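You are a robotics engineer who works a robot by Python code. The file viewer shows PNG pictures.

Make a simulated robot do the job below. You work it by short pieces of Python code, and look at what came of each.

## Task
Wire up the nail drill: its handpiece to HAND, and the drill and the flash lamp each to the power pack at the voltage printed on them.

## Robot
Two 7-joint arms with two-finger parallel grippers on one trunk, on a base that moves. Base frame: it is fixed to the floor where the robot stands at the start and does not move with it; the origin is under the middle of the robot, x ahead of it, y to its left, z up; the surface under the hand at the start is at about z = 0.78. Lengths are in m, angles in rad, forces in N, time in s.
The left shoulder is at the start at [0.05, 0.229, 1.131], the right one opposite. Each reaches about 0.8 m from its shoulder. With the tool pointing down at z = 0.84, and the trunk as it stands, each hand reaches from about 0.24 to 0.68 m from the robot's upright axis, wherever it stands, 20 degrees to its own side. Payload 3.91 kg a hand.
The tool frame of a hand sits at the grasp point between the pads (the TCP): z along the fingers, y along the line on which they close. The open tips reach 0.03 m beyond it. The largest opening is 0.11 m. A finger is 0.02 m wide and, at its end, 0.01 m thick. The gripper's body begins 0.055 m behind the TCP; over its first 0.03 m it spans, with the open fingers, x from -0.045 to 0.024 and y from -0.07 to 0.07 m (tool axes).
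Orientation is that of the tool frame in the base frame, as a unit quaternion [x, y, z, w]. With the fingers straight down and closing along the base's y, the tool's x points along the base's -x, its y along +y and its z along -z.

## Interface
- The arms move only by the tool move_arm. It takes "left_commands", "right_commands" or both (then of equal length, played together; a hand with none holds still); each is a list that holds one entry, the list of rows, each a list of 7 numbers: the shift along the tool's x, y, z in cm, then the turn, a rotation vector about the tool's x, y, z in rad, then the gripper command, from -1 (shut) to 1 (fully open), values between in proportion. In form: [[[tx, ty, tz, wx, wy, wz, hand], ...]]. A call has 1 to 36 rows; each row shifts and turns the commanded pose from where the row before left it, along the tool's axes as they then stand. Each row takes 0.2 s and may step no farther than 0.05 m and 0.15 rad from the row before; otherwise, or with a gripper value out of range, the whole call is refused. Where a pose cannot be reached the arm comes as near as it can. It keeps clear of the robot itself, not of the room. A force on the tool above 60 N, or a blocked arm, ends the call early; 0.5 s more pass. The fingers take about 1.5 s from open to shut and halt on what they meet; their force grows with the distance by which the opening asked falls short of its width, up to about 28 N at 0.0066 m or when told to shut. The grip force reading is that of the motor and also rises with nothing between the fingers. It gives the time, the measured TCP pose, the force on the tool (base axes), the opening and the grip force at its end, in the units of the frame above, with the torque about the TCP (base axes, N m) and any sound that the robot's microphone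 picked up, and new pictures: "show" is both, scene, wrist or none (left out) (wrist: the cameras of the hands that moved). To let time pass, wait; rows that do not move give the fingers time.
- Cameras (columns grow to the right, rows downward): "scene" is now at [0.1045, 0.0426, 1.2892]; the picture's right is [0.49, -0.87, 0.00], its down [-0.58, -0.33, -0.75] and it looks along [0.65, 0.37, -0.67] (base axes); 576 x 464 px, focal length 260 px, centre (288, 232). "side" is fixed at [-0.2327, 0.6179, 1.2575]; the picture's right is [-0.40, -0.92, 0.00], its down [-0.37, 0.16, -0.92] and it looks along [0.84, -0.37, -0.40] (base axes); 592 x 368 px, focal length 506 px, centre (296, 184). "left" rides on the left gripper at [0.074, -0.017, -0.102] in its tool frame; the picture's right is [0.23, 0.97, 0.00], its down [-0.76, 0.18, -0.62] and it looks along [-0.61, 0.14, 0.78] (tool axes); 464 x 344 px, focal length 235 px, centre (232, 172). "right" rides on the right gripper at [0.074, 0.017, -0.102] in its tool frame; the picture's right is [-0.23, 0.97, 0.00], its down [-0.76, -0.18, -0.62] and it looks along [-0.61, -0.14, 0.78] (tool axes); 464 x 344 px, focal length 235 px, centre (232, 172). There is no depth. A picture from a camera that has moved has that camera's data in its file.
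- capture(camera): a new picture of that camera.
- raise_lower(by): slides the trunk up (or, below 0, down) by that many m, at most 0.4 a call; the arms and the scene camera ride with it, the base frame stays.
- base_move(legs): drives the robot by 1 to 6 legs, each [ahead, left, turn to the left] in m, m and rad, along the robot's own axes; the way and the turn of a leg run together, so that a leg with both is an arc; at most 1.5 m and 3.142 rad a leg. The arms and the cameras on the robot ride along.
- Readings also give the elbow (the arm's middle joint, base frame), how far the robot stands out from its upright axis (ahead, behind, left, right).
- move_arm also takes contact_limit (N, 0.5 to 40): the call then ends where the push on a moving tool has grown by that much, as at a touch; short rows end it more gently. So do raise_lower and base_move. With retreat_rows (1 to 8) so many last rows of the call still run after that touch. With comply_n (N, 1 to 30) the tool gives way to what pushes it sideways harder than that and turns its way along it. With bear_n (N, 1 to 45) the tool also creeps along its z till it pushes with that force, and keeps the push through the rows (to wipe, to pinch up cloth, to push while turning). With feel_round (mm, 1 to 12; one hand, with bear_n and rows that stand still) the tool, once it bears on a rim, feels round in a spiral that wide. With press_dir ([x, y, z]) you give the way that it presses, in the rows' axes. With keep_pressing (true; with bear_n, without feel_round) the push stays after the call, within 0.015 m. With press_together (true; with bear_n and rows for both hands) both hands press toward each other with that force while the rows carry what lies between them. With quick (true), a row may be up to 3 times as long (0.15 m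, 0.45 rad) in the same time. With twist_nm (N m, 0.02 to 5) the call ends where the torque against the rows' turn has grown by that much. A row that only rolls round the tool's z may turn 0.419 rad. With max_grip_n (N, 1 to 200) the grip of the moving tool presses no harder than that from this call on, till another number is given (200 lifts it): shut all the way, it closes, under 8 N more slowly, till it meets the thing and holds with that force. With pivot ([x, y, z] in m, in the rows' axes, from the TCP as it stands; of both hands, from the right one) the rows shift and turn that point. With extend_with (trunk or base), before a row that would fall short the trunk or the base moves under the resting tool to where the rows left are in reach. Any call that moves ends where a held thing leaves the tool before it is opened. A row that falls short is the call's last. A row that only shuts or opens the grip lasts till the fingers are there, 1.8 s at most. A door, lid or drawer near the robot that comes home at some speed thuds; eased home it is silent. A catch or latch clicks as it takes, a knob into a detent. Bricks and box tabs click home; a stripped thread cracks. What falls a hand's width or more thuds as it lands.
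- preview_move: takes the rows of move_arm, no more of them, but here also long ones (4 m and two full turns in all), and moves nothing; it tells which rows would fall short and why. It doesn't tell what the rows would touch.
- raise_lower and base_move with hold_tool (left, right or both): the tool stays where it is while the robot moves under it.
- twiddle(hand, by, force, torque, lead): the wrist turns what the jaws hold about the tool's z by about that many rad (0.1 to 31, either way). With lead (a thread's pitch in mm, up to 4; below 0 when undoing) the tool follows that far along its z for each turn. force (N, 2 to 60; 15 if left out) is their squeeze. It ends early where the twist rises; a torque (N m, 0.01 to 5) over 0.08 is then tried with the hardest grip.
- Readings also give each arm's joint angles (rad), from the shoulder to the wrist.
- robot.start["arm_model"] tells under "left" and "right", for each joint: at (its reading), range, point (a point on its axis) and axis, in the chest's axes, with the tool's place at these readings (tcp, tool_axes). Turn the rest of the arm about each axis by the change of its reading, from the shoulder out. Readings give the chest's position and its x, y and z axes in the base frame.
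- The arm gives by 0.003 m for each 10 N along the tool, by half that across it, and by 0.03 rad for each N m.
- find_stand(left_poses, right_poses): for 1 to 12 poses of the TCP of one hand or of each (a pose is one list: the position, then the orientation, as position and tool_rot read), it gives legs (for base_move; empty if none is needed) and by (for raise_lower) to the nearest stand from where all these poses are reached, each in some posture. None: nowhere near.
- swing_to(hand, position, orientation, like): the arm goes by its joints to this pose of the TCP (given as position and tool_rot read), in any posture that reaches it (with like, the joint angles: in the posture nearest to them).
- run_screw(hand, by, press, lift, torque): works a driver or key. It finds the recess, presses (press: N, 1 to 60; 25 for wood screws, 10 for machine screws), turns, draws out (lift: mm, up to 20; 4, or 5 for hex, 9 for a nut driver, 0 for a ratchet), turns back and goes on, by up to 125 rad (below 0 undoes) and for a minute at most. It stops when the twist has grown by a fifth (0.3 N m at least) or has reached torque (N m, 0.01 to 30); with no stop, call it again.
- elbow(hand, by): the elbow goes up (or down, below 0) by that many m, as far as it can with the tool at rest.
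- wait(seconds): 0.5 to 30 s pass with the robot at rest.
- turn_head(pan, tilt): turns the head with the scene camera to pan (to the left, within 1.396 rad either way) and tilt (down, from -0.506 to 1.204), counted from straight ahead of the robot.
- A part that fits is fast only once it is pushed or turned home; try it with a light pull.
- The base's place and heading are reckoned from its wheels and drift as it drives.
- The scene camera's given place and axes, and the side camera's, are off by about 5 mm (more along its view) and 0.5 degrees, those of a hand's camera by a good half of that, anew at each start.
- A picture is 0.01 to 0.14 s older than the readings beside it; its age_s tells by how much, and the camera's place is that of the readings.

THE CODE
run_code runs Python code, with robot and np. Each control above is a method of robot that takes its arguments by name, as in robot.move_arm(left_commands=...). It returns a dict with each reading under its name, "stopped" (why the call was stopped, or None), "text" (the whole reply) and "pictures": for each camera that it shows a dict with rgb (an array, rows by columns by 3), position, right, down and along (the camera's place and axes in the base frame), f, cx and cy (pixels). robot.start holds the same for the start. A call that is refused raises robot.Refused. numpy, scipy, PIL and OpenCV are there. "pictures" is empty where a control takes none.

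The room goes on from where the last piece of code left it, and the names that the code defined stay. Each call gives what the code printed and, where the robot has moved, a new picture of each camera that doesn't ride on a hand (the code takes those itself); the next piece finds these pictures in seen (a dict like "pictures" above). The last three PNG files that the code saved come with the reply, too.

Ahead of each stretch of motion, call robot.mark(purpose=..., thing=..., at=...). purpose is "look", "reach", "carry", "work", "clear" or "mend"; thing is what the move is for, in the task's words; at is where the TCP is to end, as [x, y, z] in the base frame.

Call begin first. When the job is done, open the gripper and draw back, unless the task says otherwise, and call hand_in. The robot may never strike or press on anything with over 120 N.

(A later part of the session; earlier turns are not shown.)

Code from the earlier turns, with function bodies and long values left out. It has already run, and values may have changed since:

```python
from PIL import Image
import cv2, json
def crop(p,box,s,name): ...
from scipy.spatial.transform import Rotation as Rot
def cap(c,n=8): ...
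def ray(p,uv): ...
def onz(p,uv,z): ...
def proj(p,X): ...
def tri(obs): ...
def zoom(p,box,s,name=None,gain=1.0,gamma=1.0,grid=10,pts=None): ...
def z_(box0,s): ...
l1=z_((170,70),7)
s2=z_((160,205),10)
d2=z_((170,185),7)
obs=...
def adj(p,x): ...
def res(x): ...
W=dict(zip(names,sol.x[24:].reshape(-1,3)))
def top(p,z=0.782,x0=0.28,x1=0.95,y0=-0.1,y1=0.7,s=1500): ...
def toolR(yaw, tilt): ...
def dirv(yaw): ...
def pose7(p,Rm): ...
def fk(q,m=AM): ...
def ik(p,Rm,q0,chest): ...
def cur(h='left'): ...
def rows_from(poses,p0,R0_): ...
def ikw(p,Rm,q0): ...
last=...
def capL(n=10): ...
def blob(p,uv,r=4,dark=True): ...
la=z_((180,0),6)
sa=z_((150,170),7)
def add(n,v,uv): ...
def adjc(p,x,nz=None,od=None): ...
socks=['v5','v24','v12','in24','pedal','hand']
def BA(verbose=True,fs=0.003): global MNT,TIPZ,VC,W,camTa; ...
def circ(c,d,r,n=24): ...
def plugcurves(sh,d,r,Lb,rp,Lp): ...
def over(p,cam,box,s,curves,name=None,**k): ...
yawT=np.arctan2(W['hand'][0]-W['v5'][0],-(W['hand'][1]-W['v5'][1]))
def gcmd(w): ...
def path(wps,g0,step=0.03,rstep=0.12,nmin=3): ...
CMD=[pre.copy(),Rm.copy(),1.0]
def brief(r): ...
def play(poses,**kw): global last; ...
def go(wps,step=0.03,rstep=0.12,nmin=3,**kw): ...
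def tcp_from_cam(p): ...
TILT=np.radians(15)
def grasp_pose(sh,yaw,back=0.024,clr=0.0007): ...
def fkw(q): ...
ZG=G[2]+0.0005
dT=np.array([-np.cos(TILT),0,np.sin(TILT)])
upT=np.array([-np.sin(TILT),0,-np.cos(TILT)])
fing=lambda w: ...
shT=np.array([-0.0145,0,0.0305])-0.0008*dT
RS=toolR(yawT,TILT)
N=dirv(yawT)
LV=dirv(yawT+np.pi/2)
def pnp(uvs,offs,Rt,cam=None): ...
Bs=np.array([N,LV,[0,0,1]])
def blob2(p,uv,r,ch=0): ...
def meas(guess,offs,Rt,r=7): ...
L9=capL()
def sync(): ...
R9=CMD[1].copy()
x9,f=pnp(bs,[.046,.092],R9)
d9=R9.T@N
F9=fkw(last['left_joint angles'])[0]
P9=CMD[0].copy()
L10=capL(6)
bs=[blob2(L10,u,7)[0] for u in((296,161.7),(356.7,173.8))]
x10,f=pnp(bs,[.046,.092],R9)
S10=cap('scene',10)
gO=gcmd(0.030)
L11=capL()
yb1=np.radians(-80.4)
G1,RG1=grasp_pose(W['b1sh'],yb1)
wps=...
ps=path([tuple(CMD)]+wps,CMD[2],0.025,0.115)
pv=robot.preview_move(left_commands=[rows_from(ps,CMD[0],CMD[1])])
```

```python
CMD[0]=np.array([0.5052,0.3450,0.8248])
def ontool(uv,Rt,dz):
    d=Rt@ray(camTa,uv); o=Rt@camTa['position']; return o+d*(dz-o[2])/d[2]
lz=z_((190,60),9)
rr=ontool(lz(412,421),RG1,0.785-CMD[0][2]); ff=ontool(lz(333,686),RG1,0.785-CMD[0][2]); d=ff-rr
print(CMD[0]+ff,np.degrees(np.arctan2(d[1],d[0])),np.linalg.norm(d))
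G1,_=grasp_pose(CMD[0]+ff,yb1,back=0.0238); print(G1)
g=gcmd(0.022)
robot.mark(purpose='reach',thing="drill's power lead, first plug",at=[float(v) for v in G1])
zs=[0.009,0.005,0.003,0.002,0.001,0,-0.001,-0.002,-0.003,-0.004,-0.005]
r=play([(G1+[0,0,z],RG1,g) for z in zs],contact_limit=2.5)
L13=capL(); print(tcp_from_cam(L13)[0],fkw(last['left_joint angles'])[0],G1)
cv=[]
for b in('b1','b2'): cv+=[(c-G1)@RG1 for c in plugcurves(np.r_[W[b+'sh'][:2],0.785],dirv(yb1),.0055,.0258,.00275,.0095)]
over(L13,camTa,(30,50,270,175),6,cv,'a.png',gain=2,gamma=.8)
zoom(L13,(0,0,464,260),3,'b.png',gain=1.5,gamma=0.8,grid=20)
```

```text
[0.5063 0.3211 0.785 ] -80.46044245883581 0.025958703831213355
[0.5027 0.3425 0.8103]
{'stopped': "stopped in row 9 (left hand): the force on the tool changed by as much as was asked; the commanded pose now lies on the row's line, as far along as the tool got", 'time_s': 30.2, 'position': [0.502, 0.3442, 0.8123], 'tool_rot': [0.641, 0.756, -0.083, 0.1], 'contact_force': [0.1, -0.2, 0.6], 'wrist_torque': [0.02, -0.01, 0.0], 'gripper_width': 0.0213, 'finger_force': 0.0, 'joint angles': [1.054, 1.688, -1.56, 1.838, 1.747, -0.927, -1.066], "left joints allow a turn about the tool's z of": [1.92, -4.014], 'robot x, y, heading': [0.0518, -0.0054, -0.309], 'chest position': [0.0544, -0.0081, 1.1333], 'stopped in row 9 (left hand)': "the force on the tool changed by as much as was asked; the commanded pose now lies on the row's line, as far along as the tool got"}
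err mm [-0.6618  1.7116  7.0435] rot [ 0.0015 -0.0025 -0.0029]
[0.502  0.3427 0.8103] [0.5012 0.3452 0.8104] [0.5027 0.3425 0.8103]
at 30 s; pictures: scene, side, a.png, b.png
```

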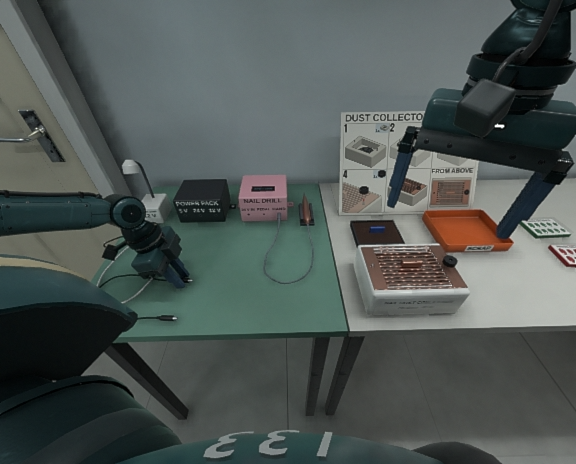

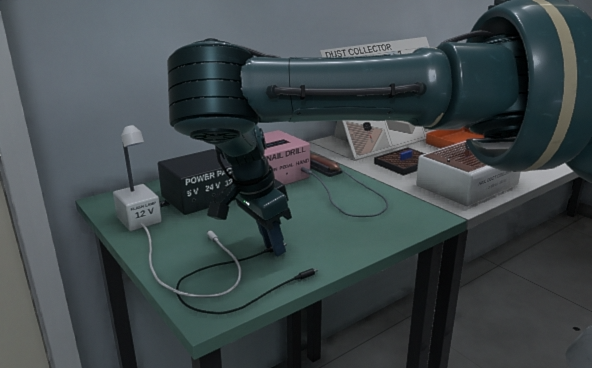

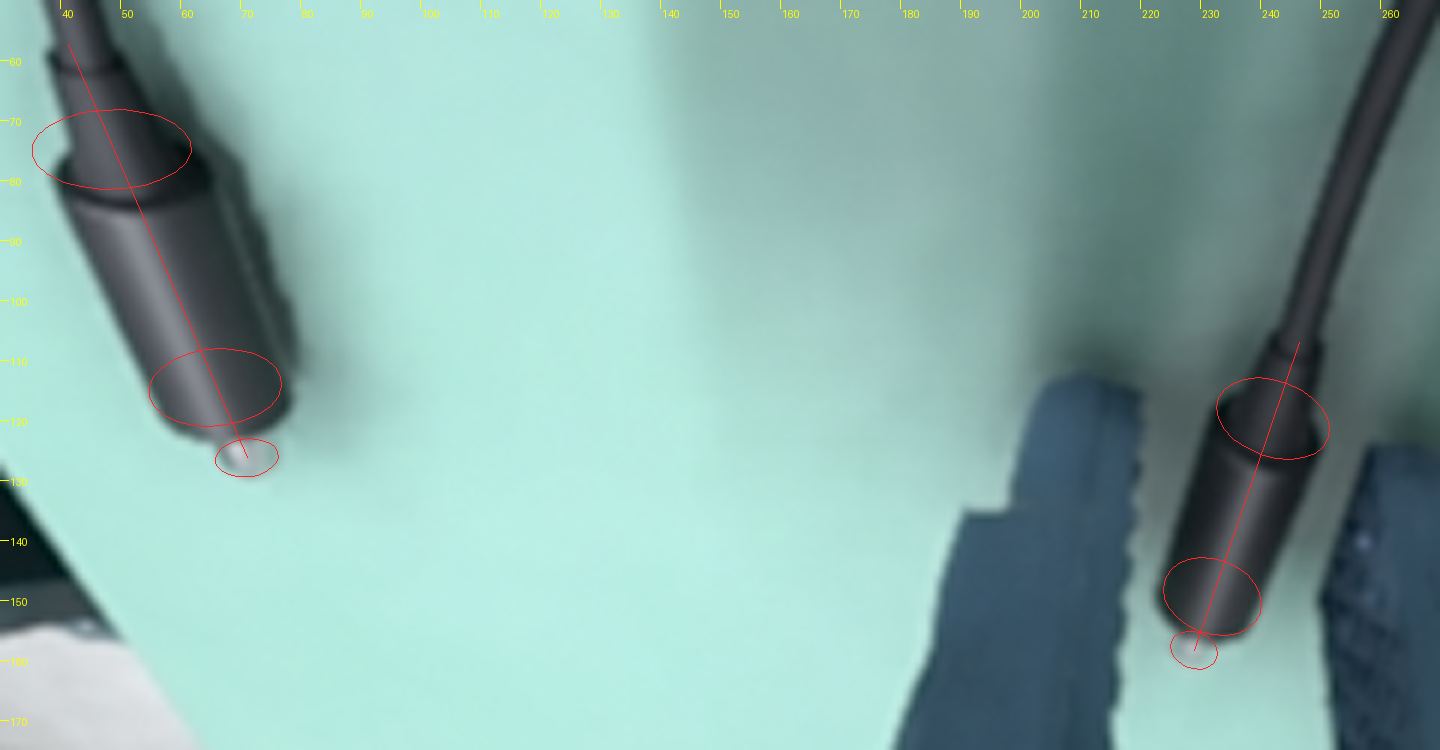

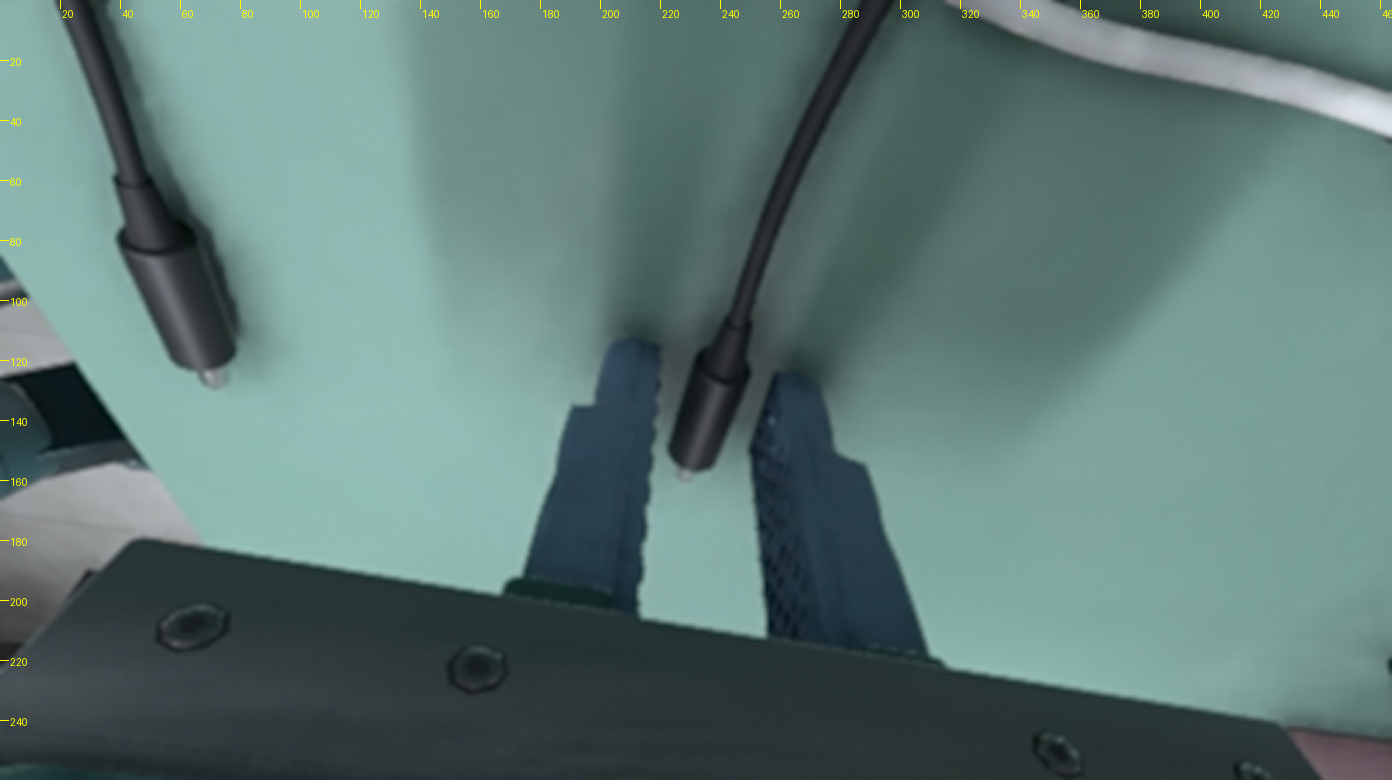

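```python
CMD[0]=G1.copy()
play([(G1+[0,0,0.0005],RG1,gcmd(0.018)),(G1+[0,0,0.0005],RG1,-1),(G1+[0,0,0.0005],RG1,-1)])
L14=capL(); print(tcp_from_cam(L14)[0],fkw(last['left_joint angles'])[0]); F14=fkw(last['left_joint angles'])[0]
shT=RG1.T@ontool((231.0,150.0),RG1,-0.0270); print(shT); shT[1]=0; tipT=shT+0.0095*dT
a_=over(L14,camTa,(215,95,265,175),11,plugcurves(shT,dT,.0055,.026,.00275,.0095),gain=2.2,gamma=.7)
if 0.009<last['left_gripper_width']<0.012:
    P1=W['v24']+[0,0,-0.0005]-0.008*N-0.007*LV-RS@tipT; print(P1)
    robot.mark(purpose='carry',thing="drill's power lead, first plug",at=[float(v) for v in W['v24']-0.003*N-RS@tipT])
    wps=[(CMD[0]+[0.002,-0.008,0.008],toolR(np.radians(-76),TILT),-1),(np.array([0.535,0.318,0.822]),toolR(np.radians(-45),TILT),-1),(np.array([0.605,0.342,0.828]),toolR(np.radians(-3),TILT),-1),(P1,RS,-1)]
    go(wps,step=0.016,rstep=0.10)
    L15=capL(16); print(tcp_from_cam(L15)[0],fkw(last['left_joint angles'])[0],CMD[0])
    cv=[(circ(W[n],N,.004)-CMD[0])@RS for n in socks[:3]]
    over(L15,camTa,(115,90,335,225),6,cv,'b.png',gain=2.5,gamma=.7)
    b_=over(L15,camTa,(215,95,265,175),11,plugcurves(shT,dT,.0055,.026,.00275,.0095),gain=2.2,gamma=.7)
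    Image.fromarray(np.hstack([a_,b_])).save('a.png')
```

```text
{'stopped': None, 'time_s': 31.1, 'position': [0.5017, 0.3436, 0.8121], 'tool_rot': [0.641, 0.756, -0.083, 0.1], 'contact_force': [-1.0, 0.5, 0.4], 'mean force': [-0.19, -0.06, -0.41], 'wrist_torque': [0.02, 0.02, 0.01], 'gripper_width': 0.0104, 'finger_force': 28.2, 'joint angles': [1.054, 1.691, -1.559, 1.838, 1.751, -0.929, -1.07], "left joints allow a turn about the tool's z of": [1.92, -4.014], 'robot x, y, heading': [0.0518, -0.0054, -0.309], 'chest position': [0.0544, -0.0081, 1.1333]}
err mm [-0.9618  1.1116  1.3435] rot [ 0.0015 -0.0025 -0.0029]
[0.5015 0.3449 0.811 ] [0.5007 0.346  0.8111]
[-0.0151  0.0005  0.032 ]
[0.6837 0.3738 0.8364]
{'stopped': None, 'time_s': 35.7, 'position': [0.6828, 0.3718, 0.8368], 'tool_rot': [-0.11, 0.985, 0.017, 0.129], 'contact_force': [-0.4, -0.1, -0.4], 'wrist_torque': [0.04, -0.04, 0.01], 'gripper_width': 0.0104, 'finger_force': 27.6, 'joint angles': [1.178, 1.283, -1.417, 1.326, 1.356, -1.112, 0.628], "left joints allow a turn about the tool's z of": [3.491, -2.269], 'robot x, y, heading': [0.0518, -0.0054, -0.309], 'chest position': [0.0545, -0.0082, 1.1332]}
err mm [-0.903  -2.0324  0.4281] rot [0.0048 0.0019 0.0024]
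[0.683  0.3731 0.8355] [0.6819 0.3751 0.8361] [0.6837 0.3738 0.8364]
at 36 s; pictures: scene, side, b.png, a.png
```

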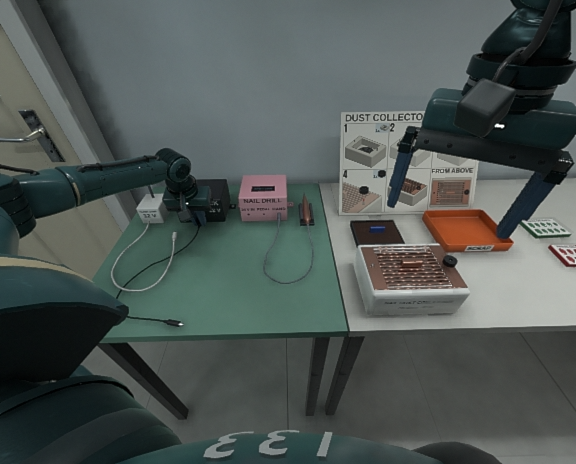

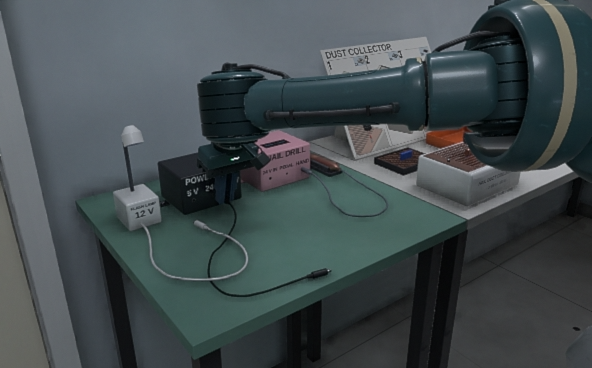

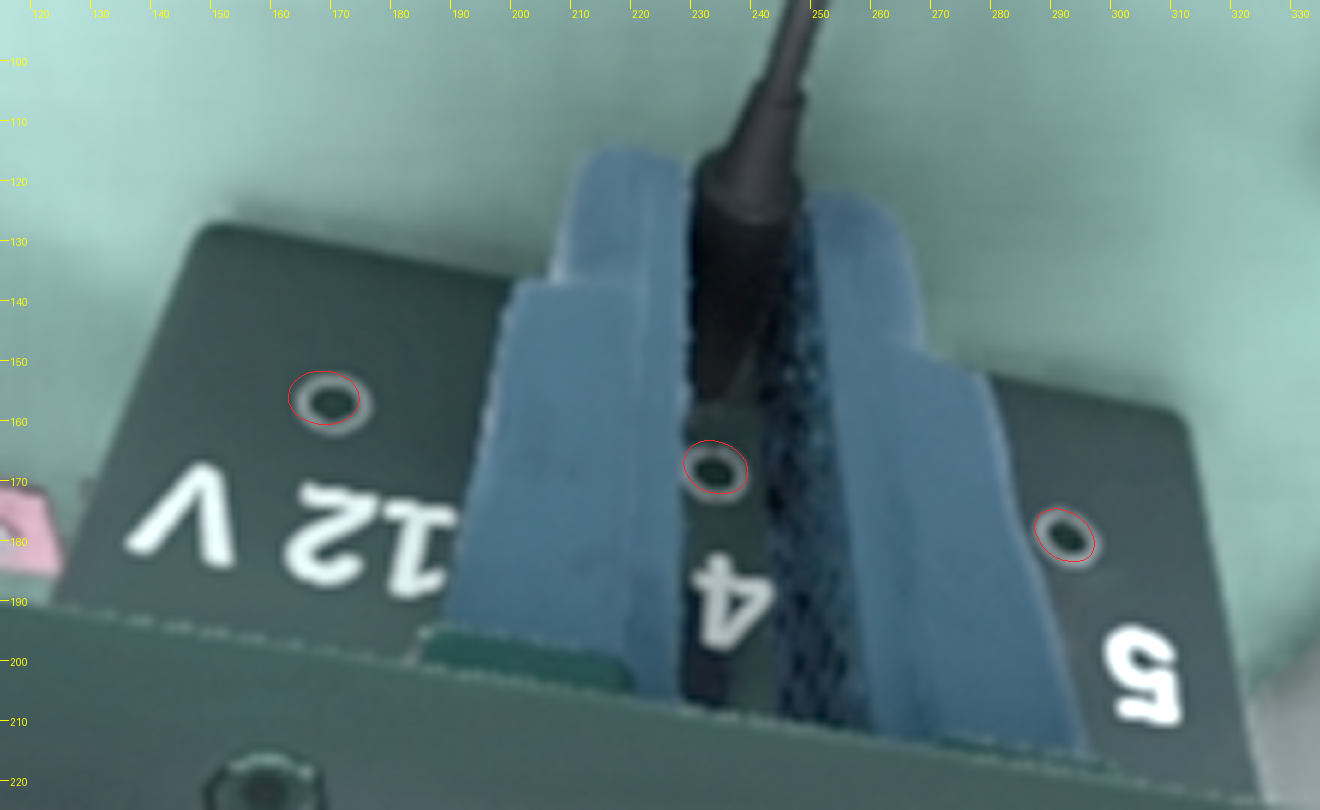

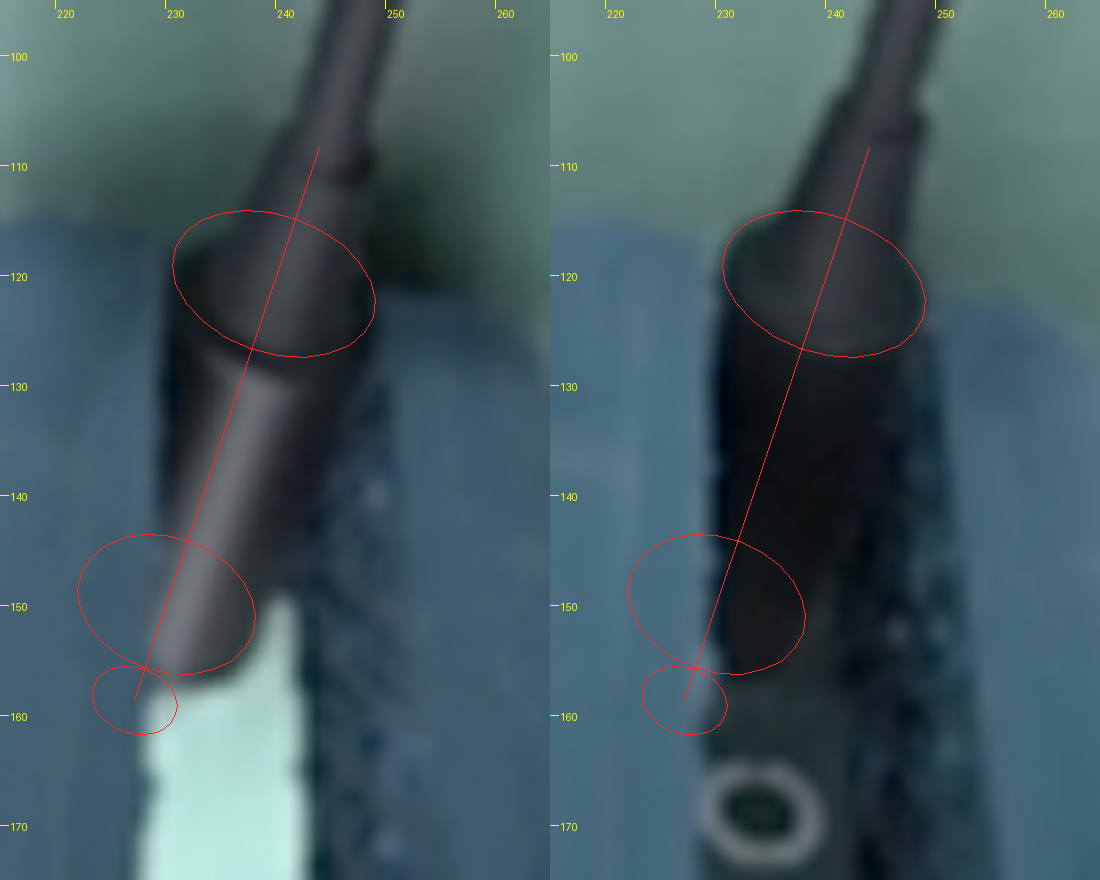

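```python
def ringfit(p,uv,r=8):
    g=p['f32'].mean(2); x0,y0=int(uv[0])-r,int(uv[1])-r; a=cv2.resize(g[y0:y0+2*r,x0:x0+2*r],None,fx=8,fy=8,interpolation=cv2.INTER_CUBIC)
    c=(np.array(uv)-[x0,y0])*8; pts=[]
    from scipy.ndimage import map_coordinates
    for t in np.linspace(0,2*np.pi,36,endpoint=False):
        rr=np.arange(18,50); v=map_coordinates(a,[c[1]+rr*np.sin(t)-.5,c[0]+rr*np.cos(t)-.5],order=1)
        k=[i for i in range(1,len(v)-1) if v[i]>=v[i-1] and v[i]>=v[i+1]]
        if k: i=max(k,key=lambda i:v[i]); pts.append(c+rr[i]*np.array([np.cos(t),np.sin(t)]))
    e=cv2.fitEllipse(np.array(pts,np.float32)); return np.array(e[0])/8+[x0,y0],np.array(e[1])/8
rs=[ringfit(L15,u) for u in((170.3,157.2),(234.1,168.8),(292.7,179.5))]; print(rs)
x15,f=pnp([r[0] for r in rs],[-.046,0,.046],RS); print('hole-tip',Bs@RS@(x15-tipT)*1e3,f)
bs=[blob2(L15,r[0],5)[0] for r in rs]; print(bs)
def plug2(sh,d,Lp=.0095,rp=.00275):
    return plugcurves(sh,d,.0055,.026,rp,Lp)[:3]+[circ(sh-.026*d,d,.004),circ(sh-.036*d,d,.0028)]
def pitched(sh,p,piv=0.010):
    d=dT*np.cos(p)+upT*np.sin(p); return sh-piv*dT+piv*d,d
sh0=shT+0.0009*dT
ims=[over(p,camTa,(220,98,256,168),13,plug2(*pitched(sh0,np.radians(a))),gain=3,gamma=.8) for p,a in((L13,0),(L14,-2),(L15,3))]
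Image.fromarray(np.hstack(ims)).save('a.png')
Image.fromarray(np.hstack([zoom(p,(220,98,256,168),13,gain=5,gamma=.8) for p in(L13,L14,L15)])).save('b.png')
```

```text
[(array([170.5774, 157.3822]), array([ 7.9696, 10.3508])), (array([233.981 , 168.9373]), array([7.3293, 9.8773])), (array([292.8808, 179.7068]), array([6.8461, 9.6065]))]
hole-tip [9.6993 7.1749 0.2551] [ 0.0017 -0.1949  0.0681  0.0344 -0.0726  0.1747]
[(np.float64(170.61739864864865), np.float64(157.37487934362935)), (np.float64(234.09443376700176), np.float64(168.8307584269663)), (np.float64(292.886306980057), np.float64(179.64022435897436))]
at 36 s; pictures: a.png, b.png
```

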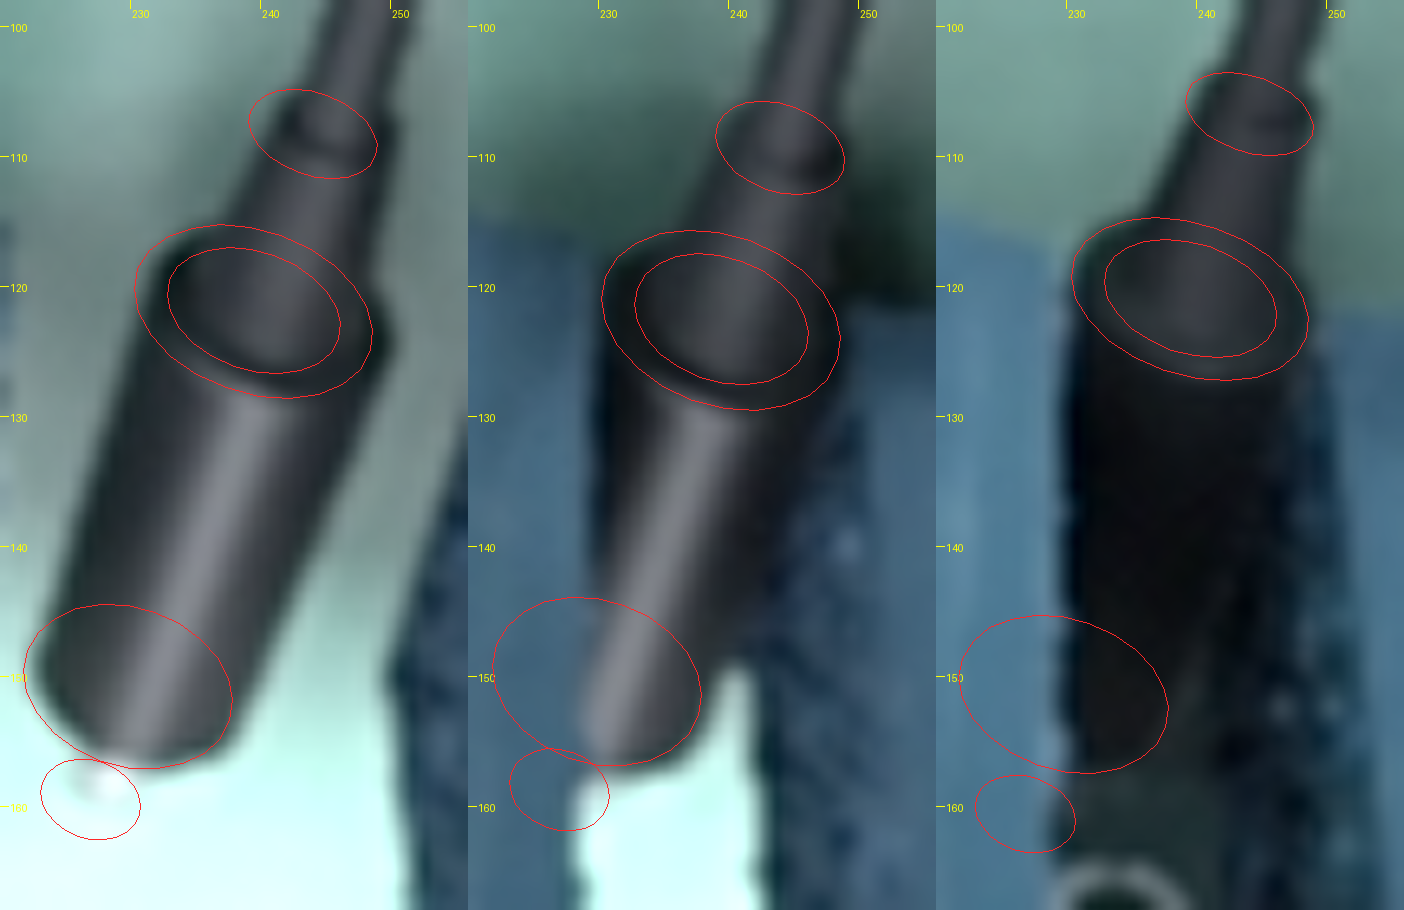

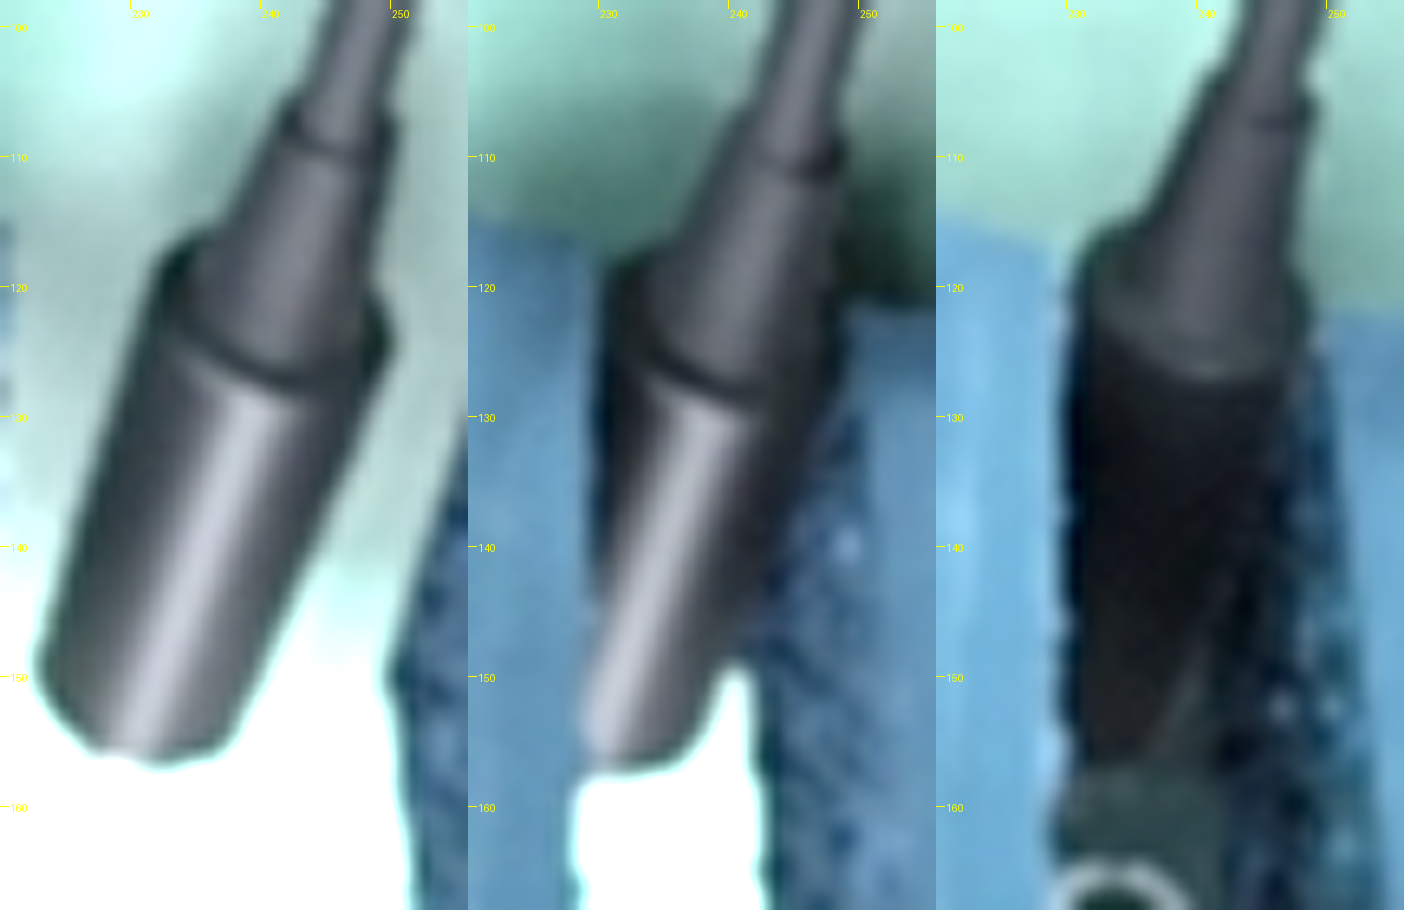

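```python
shP,dP=pitched(sh0-0.0002*dT,np.radians(3)); tipP=shP+0.0095*dP
H=CMD[0]+RS@x15            # hole in command coordinates
RI=toolR(yawT,TILT-np.radians(3)); print(RI@dP)
A0=H-RI@tipP; P15=CMD[0].copy(); F15=fkw(last['left_joint angles'])[0]; print(Bs@(A0-P15)*1e3)
robot.mark(purpose='work',thing="drill's lead into the power pack's 24 V",at=[float(v) for v in A0+0.0095*N])
def feed(A0,RI,t0,t1,depth=0.0125,lim=5):
    P=CMD[0].copy()
    ps=[(P+(A0-0.004*N-P)*s,toolR(yawT,t0+(t1-t0)*s),-1) for s in(.3,.7,1)]+[(A0+d*N,RI,-1) for d in np.arange(-0.0028,depth,0.001)]
    return play(ps,contact_limit=lim)
r=feed(A0,RI,TILT,TILT-np.radians(3))
print('moved',Bs@(fkw(last['left_joint angles'])[0]-F15)*1e3)
L16=capL(); print(Bs@(tcp_from_cam(L16)[0]-A0)*1e3)
over(L16,camTa,(115,90,335,225),6,plug2(shP,dP),'a.png',gain=2.5,gamma=.7)
```

```text
[ 0.9757  0.2189 -0.    ]
[10.431   7.1749  0.9284]
{'stopped': "stopped in row 14 (left hand): the force on the tool changed by as much as was asked; the commanded pose now lies on the row's line, as far along as the tool got", 'time_s': 39.1, 'position': [0.6961, 0.3836, 0.8365], 'tool_rot': [-0.108, 0.989, 0.008, 0.101], 'contact_force': [-0.9, -0.4, -3.0], 'wrist_torque': [0.01, 0.09, -0.04], 'gripper_width': 0.0104, 'finger_force': 28.0, 'joint angles': [1.19, 1.222, -1.396, 1.175, 1.426, -1.169, 0.503], "left joints allow a turn about the tool's z of": [3.491, -2.443], 'robot x, y, heading': [0.0518, -0.0054, -0.309], 'chest position': [0.0546, -0.008, 1.1332], 'stopped in row 14 (left hand)': "the force on the tool changed by as much as was asked; the commanded pose now lies on the row's line, as far along as the tool got"}
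err mm [-8.1139 -2.1882 -0.8003] rot [-0.0073  0.0051 -0.0038]
moved [13.7189  7.5398 -0.3474]
[ 2.9251  0.4991 -0.5838]
at 39 s; pictures: scene, side, a.png
```

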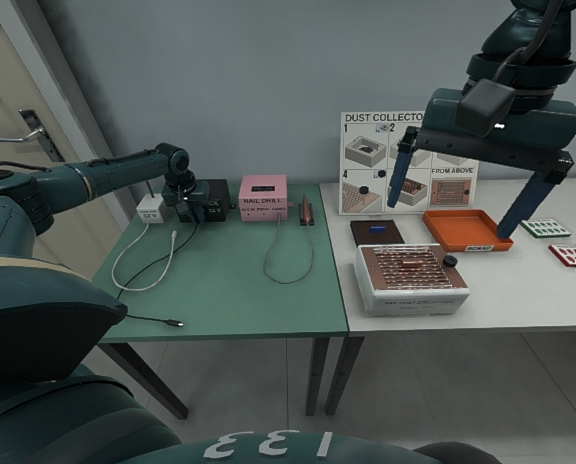

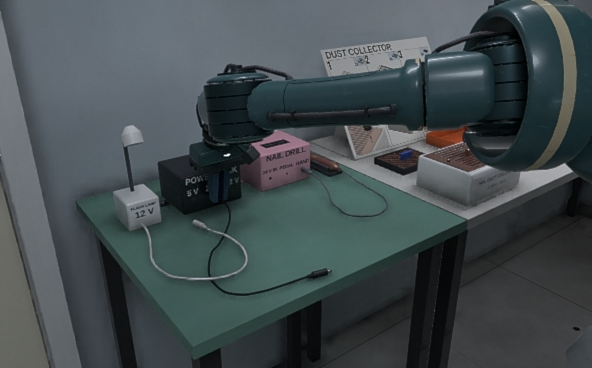

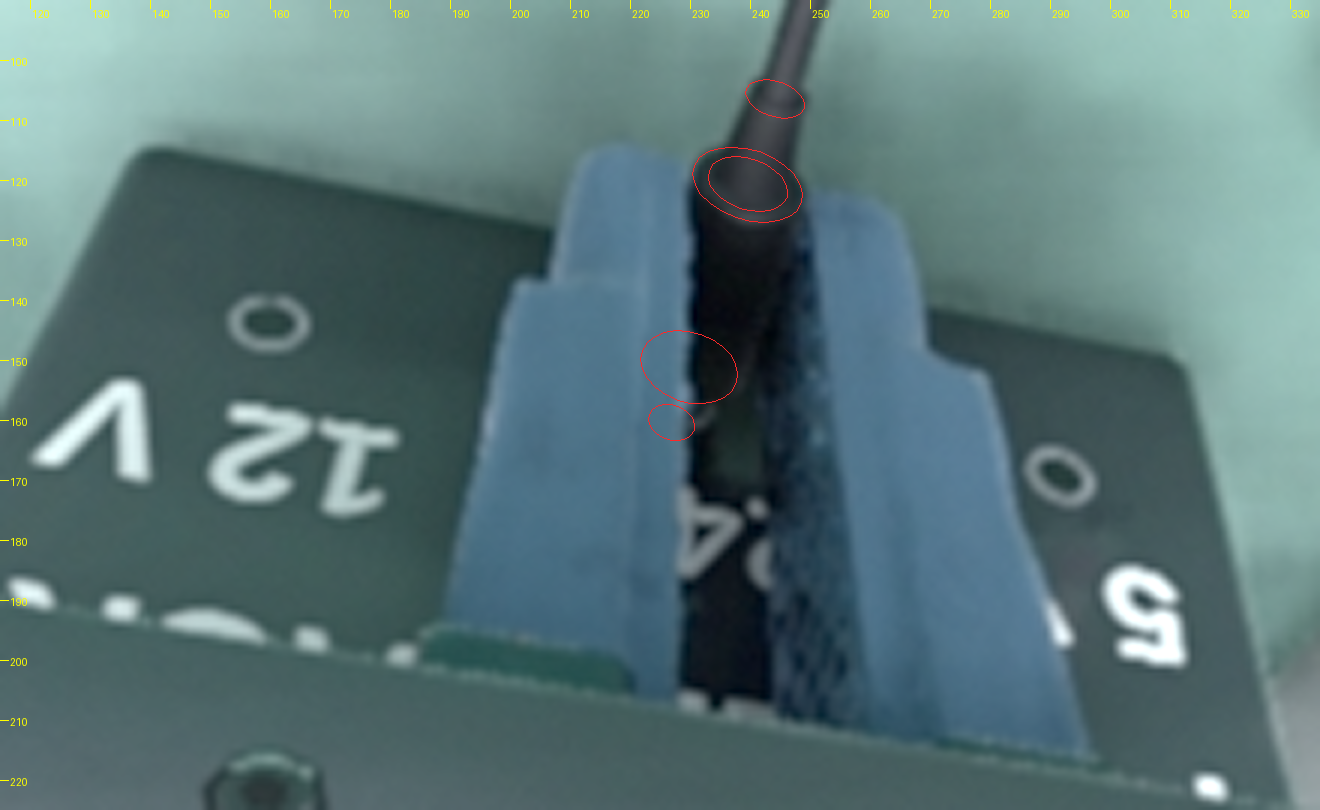

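```python
rs=[ringfit(L16,u) for u in((159.8,143.8),(291.8,169.3))]
x16,f=pnp([r[0] for r in rs],[-.046,.046],RI); print('hole-shoulder',Bs@RI@(x16-shP)*1e3,f)
CMD[0]=A0+0.0033*N; A1=A0+[0,0,-0.0008]
r=play([(A1+d*N,RI,-1) for d in np.arange(0.0037,0.0138,0.001)],contact_limit=15)
print('moved',Bs@(fkw(last['left_joint angles'])[0]-F15)*1e3)
L17=capL()
g_=x16-RI.T@N*0.006
rs=[ringfit(L17,proj(camTa,g_+RI.T@LV*o),9) for o in(-.046,.046)]; print(rs)
x17,f=pnp([r[0] for r in rs],[-.046,.046],RI); print('hole-shoulder',Bs@RI@(x17-shP)*1e3,f)
over(L17,camTa,(115,90,335,225),6,plug2(shP,dP)+[circ(x17+RI.T@LV*o,dP,.0036) for o in(-.046,.046)],'a.png',gain=2.5,gamma=.7)
```

```text
hole-shoulder [5.359  0.2762 0.5883] [-0.0092  0.0479  0.01   -0.052 ]
{'stopped': None, 'time_s': 41.6, 'position': [0.7027, 0.3851, 0.8367], 'tool_rot': [-0.107, 0.99, 0.007, 0.095], 'contact_force': [-11.2, -4.9, 0.4], 'wrist_torque': [-0.09, 0.33, -0.04], 'gripper_width': 0.0104, 'finger_force': 28.0, 'joint angles': [1.197, 1.187, -1.388, 1.105, 1.44, -1.187, 0.461], "left joints allow a turn about the tool's z of": [3.491, -2.443], 'robot x, y, heading': [0.0517, -0.0054, -0.309], 'chest position': [0.0521, -0.0084, 1.1322], 'heard': 'snap'}
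err mm [-2.9776 -1.0166  0.1997] rot [-0.0104  0.017  -0.0061]
moved [21.7643  8.137  -0.6195]
[(array([159.8263, 136.4222]), array([ 7.8806, 11.5131])), (array([295.7983, 163.1446]), array([ 6.6136, 10.4666]))]
hole-shoulder [-1.309   0.2679  0.4992] [ 0.006  -0.0302 -0.0065  0.0329]
at 42 s; pictures: scene, side, a.png
```

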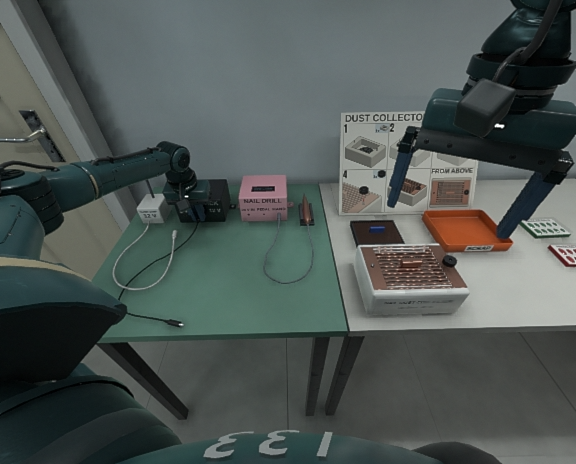

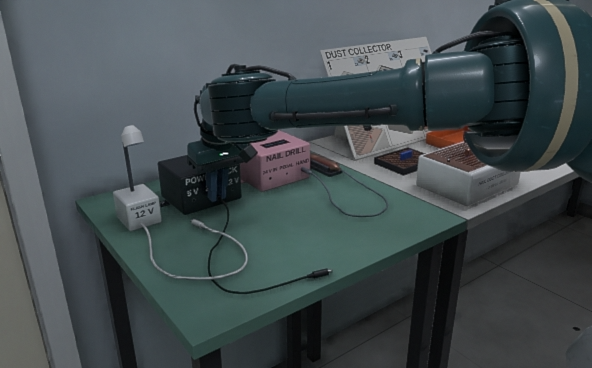

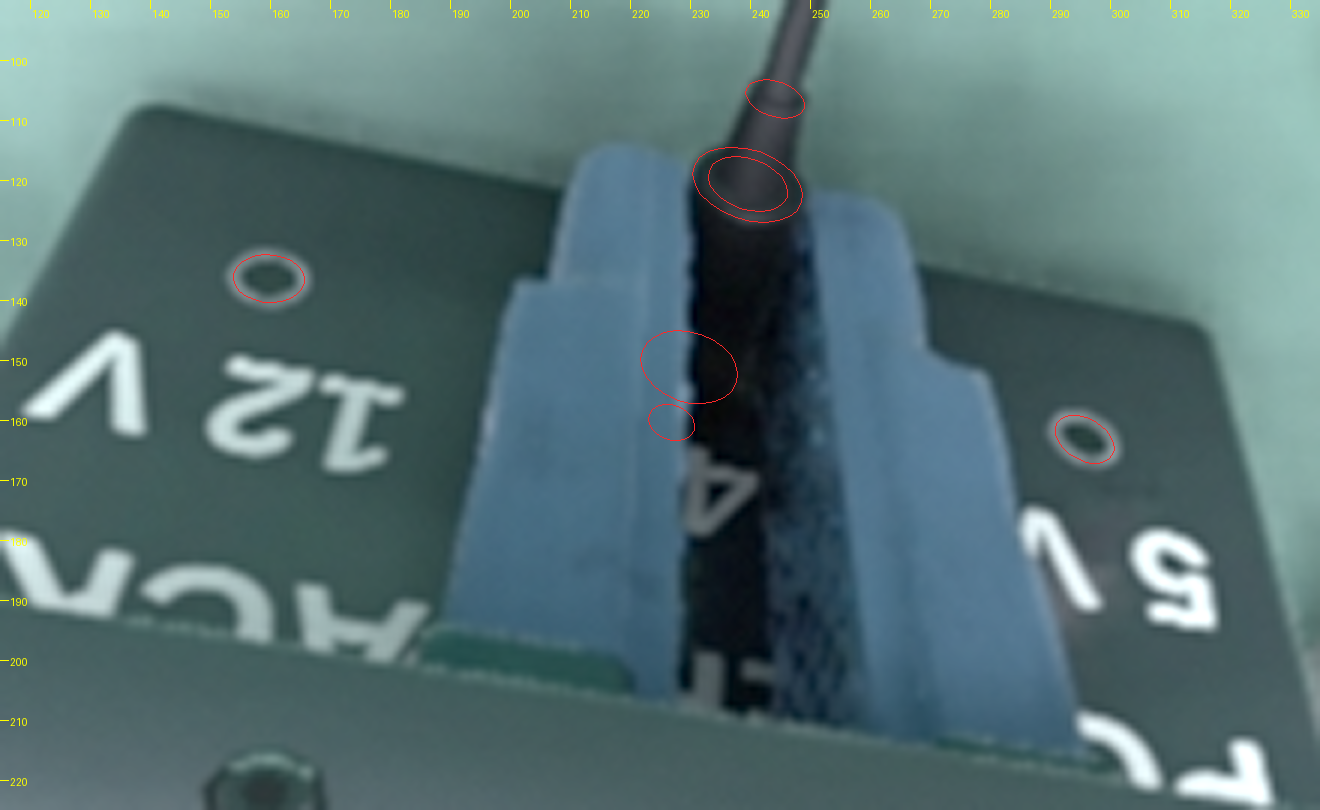

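```python
P17=CMD[0].copy()
robot.mark(purpose='work',thing="drill's lead in the power pack's 24 V (light pull)",at=[float(v) for v in P17-0.0038*N])
play([(P17-d*N,RI,-1) for d in(.0015,.003,.0038,.0038,.0038,.0038)]); print('force',Bs@last['left_mean force'])
L18=capL(6)
rs=[ringfit(L18,proj(camTa,x17+RI.T@LV*o),9) for o in(-.046,.046)]
x18,f=pnp([r[0] for r in rs],[-.046,.046],RI); print('hole-shoulder',Bs@RI@(x18-shP)*1e3,f)
S18=cap('scene',10);D18=cap('side',10)
Image.fromarray(np.hstack([zoom(S18,(145,300,195,345),14,gain=1.6,gamma=.8),zoom(D18,(290,252,340,297),14,gain=1.6,gamma=.8)])).save('a.png')
```

```text
{'stopped': None, 'time_s': 42.8, 'position': [0.7025, 0.3851, 0.8365], 'tool_rot': [-0.107, 0.989, 0.007, 0.1], 'contact_force': [-1.9, -2.6, -2.7], 'mean force': [-2.72, -2.74, -3.08], 'wrist_torque': [-0.07, 0.16, 0.0], 'gripper_width': 0.0104, 'finger_force': 27.7, 'joint angles': [1.194, 1.197, -1.388, 1.126, 1.433, -1.176, 0.475], "left joints allow a turn about the tool's z of": [3.491, -2.443], 'robot x, y, heading': [0.0518, -0.0054, -0.309], 'chest position': [0.0532, -0.0087, 1.1309]}
err mm [ 0.5302 -0.1846 -0.0003] rot [-0.0093  0.0069 -0.006 ]
force [-3.2539 -2.078  -3.08  ]
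hole-shoulder [-1.3188  0.2861  0.5414] [-0.0164  0.0832  0.0178 -0.0906]
at 43 s; pictures: scene, side, a.png
```

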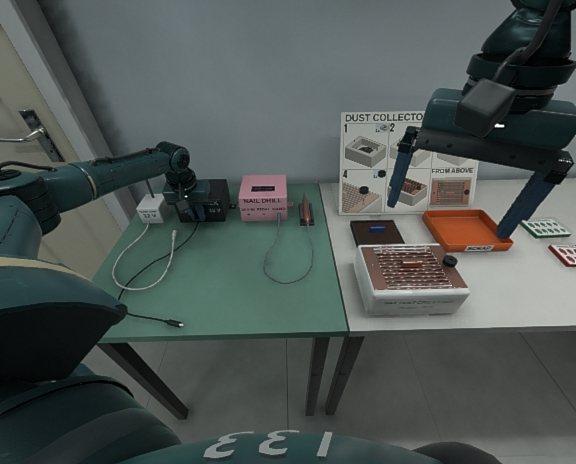

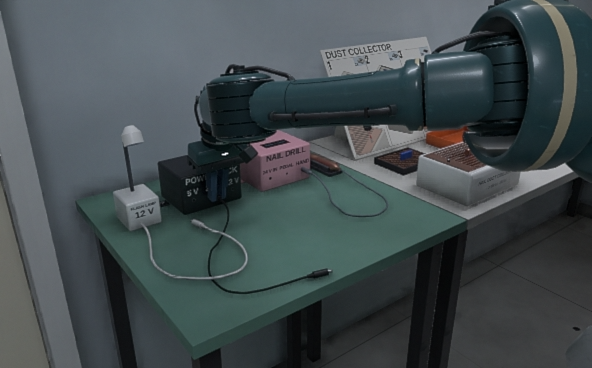

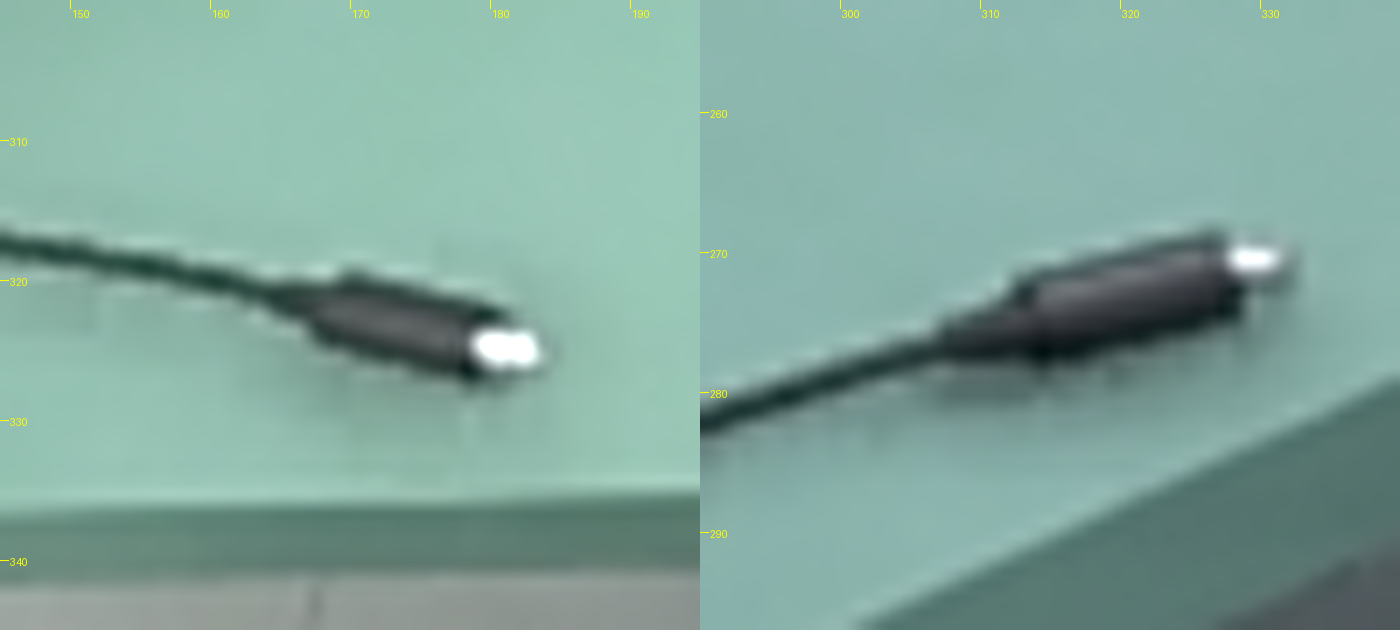

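```python
play([(P17-d*N+[0,0,-0.0008]-0.0004*LV,RI,-1) for d in(.005,.006,.006,.006,.006)]); print('force',Bs@last['left_mean force'])
L18=capL(6)
rs=[ringfit(L18,proj(camTa,x17+RI.T@LV*o),9) for o in(-.046,.046)]
x18,f=pnp([r[0] for r in rs],[-.046,.046],RI); print('hole-shoulder',Bs@RI@(x18-shP)*1e3,f)
sz=z_((145,300),14); dz=z_((290-50,252),14); cS=adjc(S18,MNT['S']); cD=VC['D']
for n,a_,b_ in(('b2r',(330,308),(1030,316)),('b2sh',(487,344),(1230,273)),('b2tip',(538,355),(1287,262))):
    X,e=tri([(cS,sz(*a_)),(cD,dz(*b_))]); W[n]=X; print(n,X,e,onz(cS,sz(*a_),.786),onz(cD,dz(*b_),.786))
d=W['b2tip']-W['b2r']; yb2=np.arctan2(d[1],d[0]); print(np.degrees(yb2))
```

```text
{'stopped': None, 'time_s': 43.9, 'position': [0.7022, 0.3849, 0.8363], 'tool_rot': [-0.11, 0.988, 0.009, 0.104], 'contact_force': [3.0, 0.5, -0.8], 'mean force': [2.39, 0.17, -0.64], 'wrist_torque': [0.02, -0.04, -0.02], 'gripper_width': 0.0104, 'finger_force': 28.0, 'joint angles': [1.19, 1.203, -1.388, 1.14, 1.424, -1.168, 0.487], "left joints allow a turn about the tool's z of": [3.491, -2.443], 'robot x, y, heading': [0.0518, -0.0054, -0.309], 'chest position': [0.0533, -0.0087, 1.1309]}
err mm [2.2893 0.4874 0.5997] rot [-0.005  -0.0009  0.0005]
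force [ 2.3692 -0.3574 -0.64  ]
hole-shoulder [-1.267   0.28    0.5545] [-0.0169  0.086   0.0184 -0.0937]
b2r [0.3992 0.312  0.7855] [array([-0.07, -0.26]), array([0.24, 0.25])] [0.3985 0.3112 0.786 ] [0.3994 0.3123 0.786 ]
b2sh [0.3987 0.286  0.7848] [array([-0.05, -0.18]), array([0.16, 0.16])] [0.3978 0.285  0.786 ] [0.3977 0.2868 0.786 ]
b2tip [0.399  0.2781 0.784 ] [array([-0.05, -0.21]), array([0.19, 0.18])] [0.3977 0.2767 0.786 ] [0.3969 0.2796 0.786 ]
-90.38131049424348
at 44 s; pictures: scene, side
```

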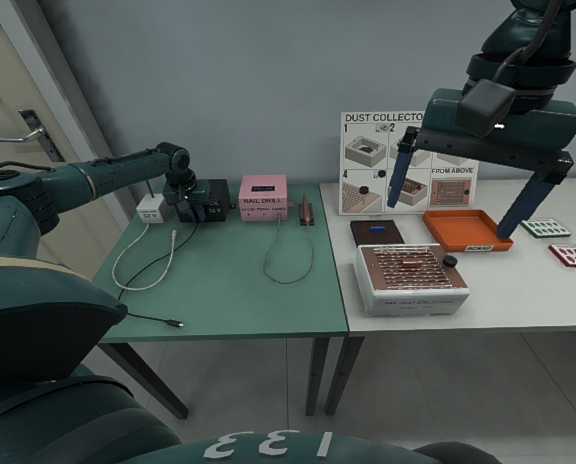

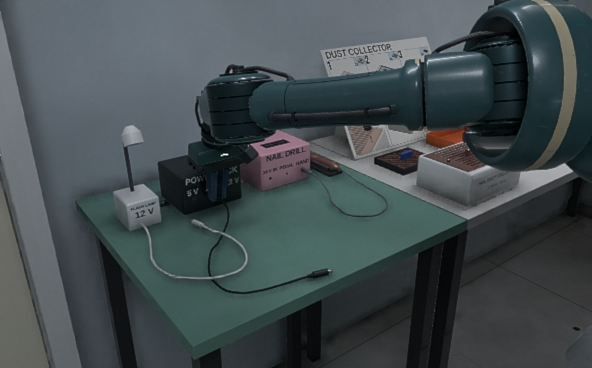

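```python
P18=CMD[0]+0.001*N
robot.mark(purpose='clear',thing="drill's power lead, first plug",at=[float(v) for v in P18-0.015*N+[0,0,0.028]])
play([(P18,RI,gO)]*3)
L19=capL(6); zoom(L19,(140,70,330,215),6,'b.png',gain=2.5,gamma=.7)
yb2=np.radians(-90.6); G2,RG2=grasp_pose(W['b2sh'],yb2)
wps=[(P18-0.015*N+[0,0,0.028],RI,gO),(np.array([0.57,0.345,0.872]),toolR(np.radians(-32),TILT),gO),(G2+[0.012,0.002,0.040],RG2,gO),(G2+[0,0,0.016],RG2,gO)]
ps=path([tuple(CMD)]+wps,CMD[2],0.025,0.11); print(len(ps),np.abs(np.array(rows_from(ps,CMD[0],CMD[1]))).max(0))
pv=robot.preview_move(left_commands=[rows_from(ps,CMD[0],CMD[1])]); print(pv['text'])
if last['left_gripper_width']>0.025 and 'short' not in pv['text']:
    robot.mark(purpose='reach',thing="drill's power lead, second plug",at=[float(v) for v in G2])
    play(ps)
    L20=capL(); print(tcp_from_cam(L20)[0],fkw(last['left_joint angles'])[0],CMD[0])
    over(L20,adjc(L20,MNT['L']),(190,60,290,170),9,plug2(W['b2sh'],dirv(yb2)),'a.png',gain=2,gamma=.8)
```

```text
{'stopped': None, 'time_s': 44.6, 'position': [0.6999, 0.3847, 0.8375], 'tool_rot': [-0.109, 0.989, 0.011, 0.104], 'contact_force': [-1.0, 0.4, 0.4], 'mean force': [0.26, -0.03, 0.58], 'wrist_torque': [-0.01, 0.03, 0.02], 'gripper_width': 0.0298, 'finger_force': 0.0, 'joint angles': [1.192, 1.204, -1.388, 1.143, 1.417, -1.173, 0.49], "left joints allow a turn about the tool's z of": [3.491, -2.443], 'robot x, y, heading': [0.0517, -0.0054, -0.309], 'chest position': [0.0531, -0.0087, 1.1309]}
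err mm [-0.9864  0.0684  1.7997] rot [-0.0009 -0.0002 -0.0013]
21 [1.611  1.7903 1.7729 0.0372 0.0102 0.1387 0.4545]
every row is in reach
{'stopped': None, 'time_s': 49.2, 'position': [0.3985, 0.3083, 0.8258], 'tool_rot': [0.706, 0.696, -0.09, 0.09], 'contact_force': [-0.5, -0.3, -0.5], 'wrist_torque': [-0.01, -0.04, 0.03], 'gripper_width': 0.0298, 'finger_force': 0.1, 'joint angles': [1.028, 1.906, -1.637, 2.227, 1.6, -0.859, -1.051], "left joints allow a turn about the tool's z of": [1.92, -4.014], 'robot x, y, heading': [0.0518, -0.0054, -0.309], 'chest position': [0.0533, -0.0077, 1.1333]}
err mm [-0.3902  0.4439 -0.4565] rot [ 0.0064 -0.0019 -0.0036]
[0.3985 0.3081 0.826 ] [0.3979 0.3101 0.8249] [0.3989 0.3079 0.8263]
at 49 s; pictures: scene, side, b.png, a.png
```

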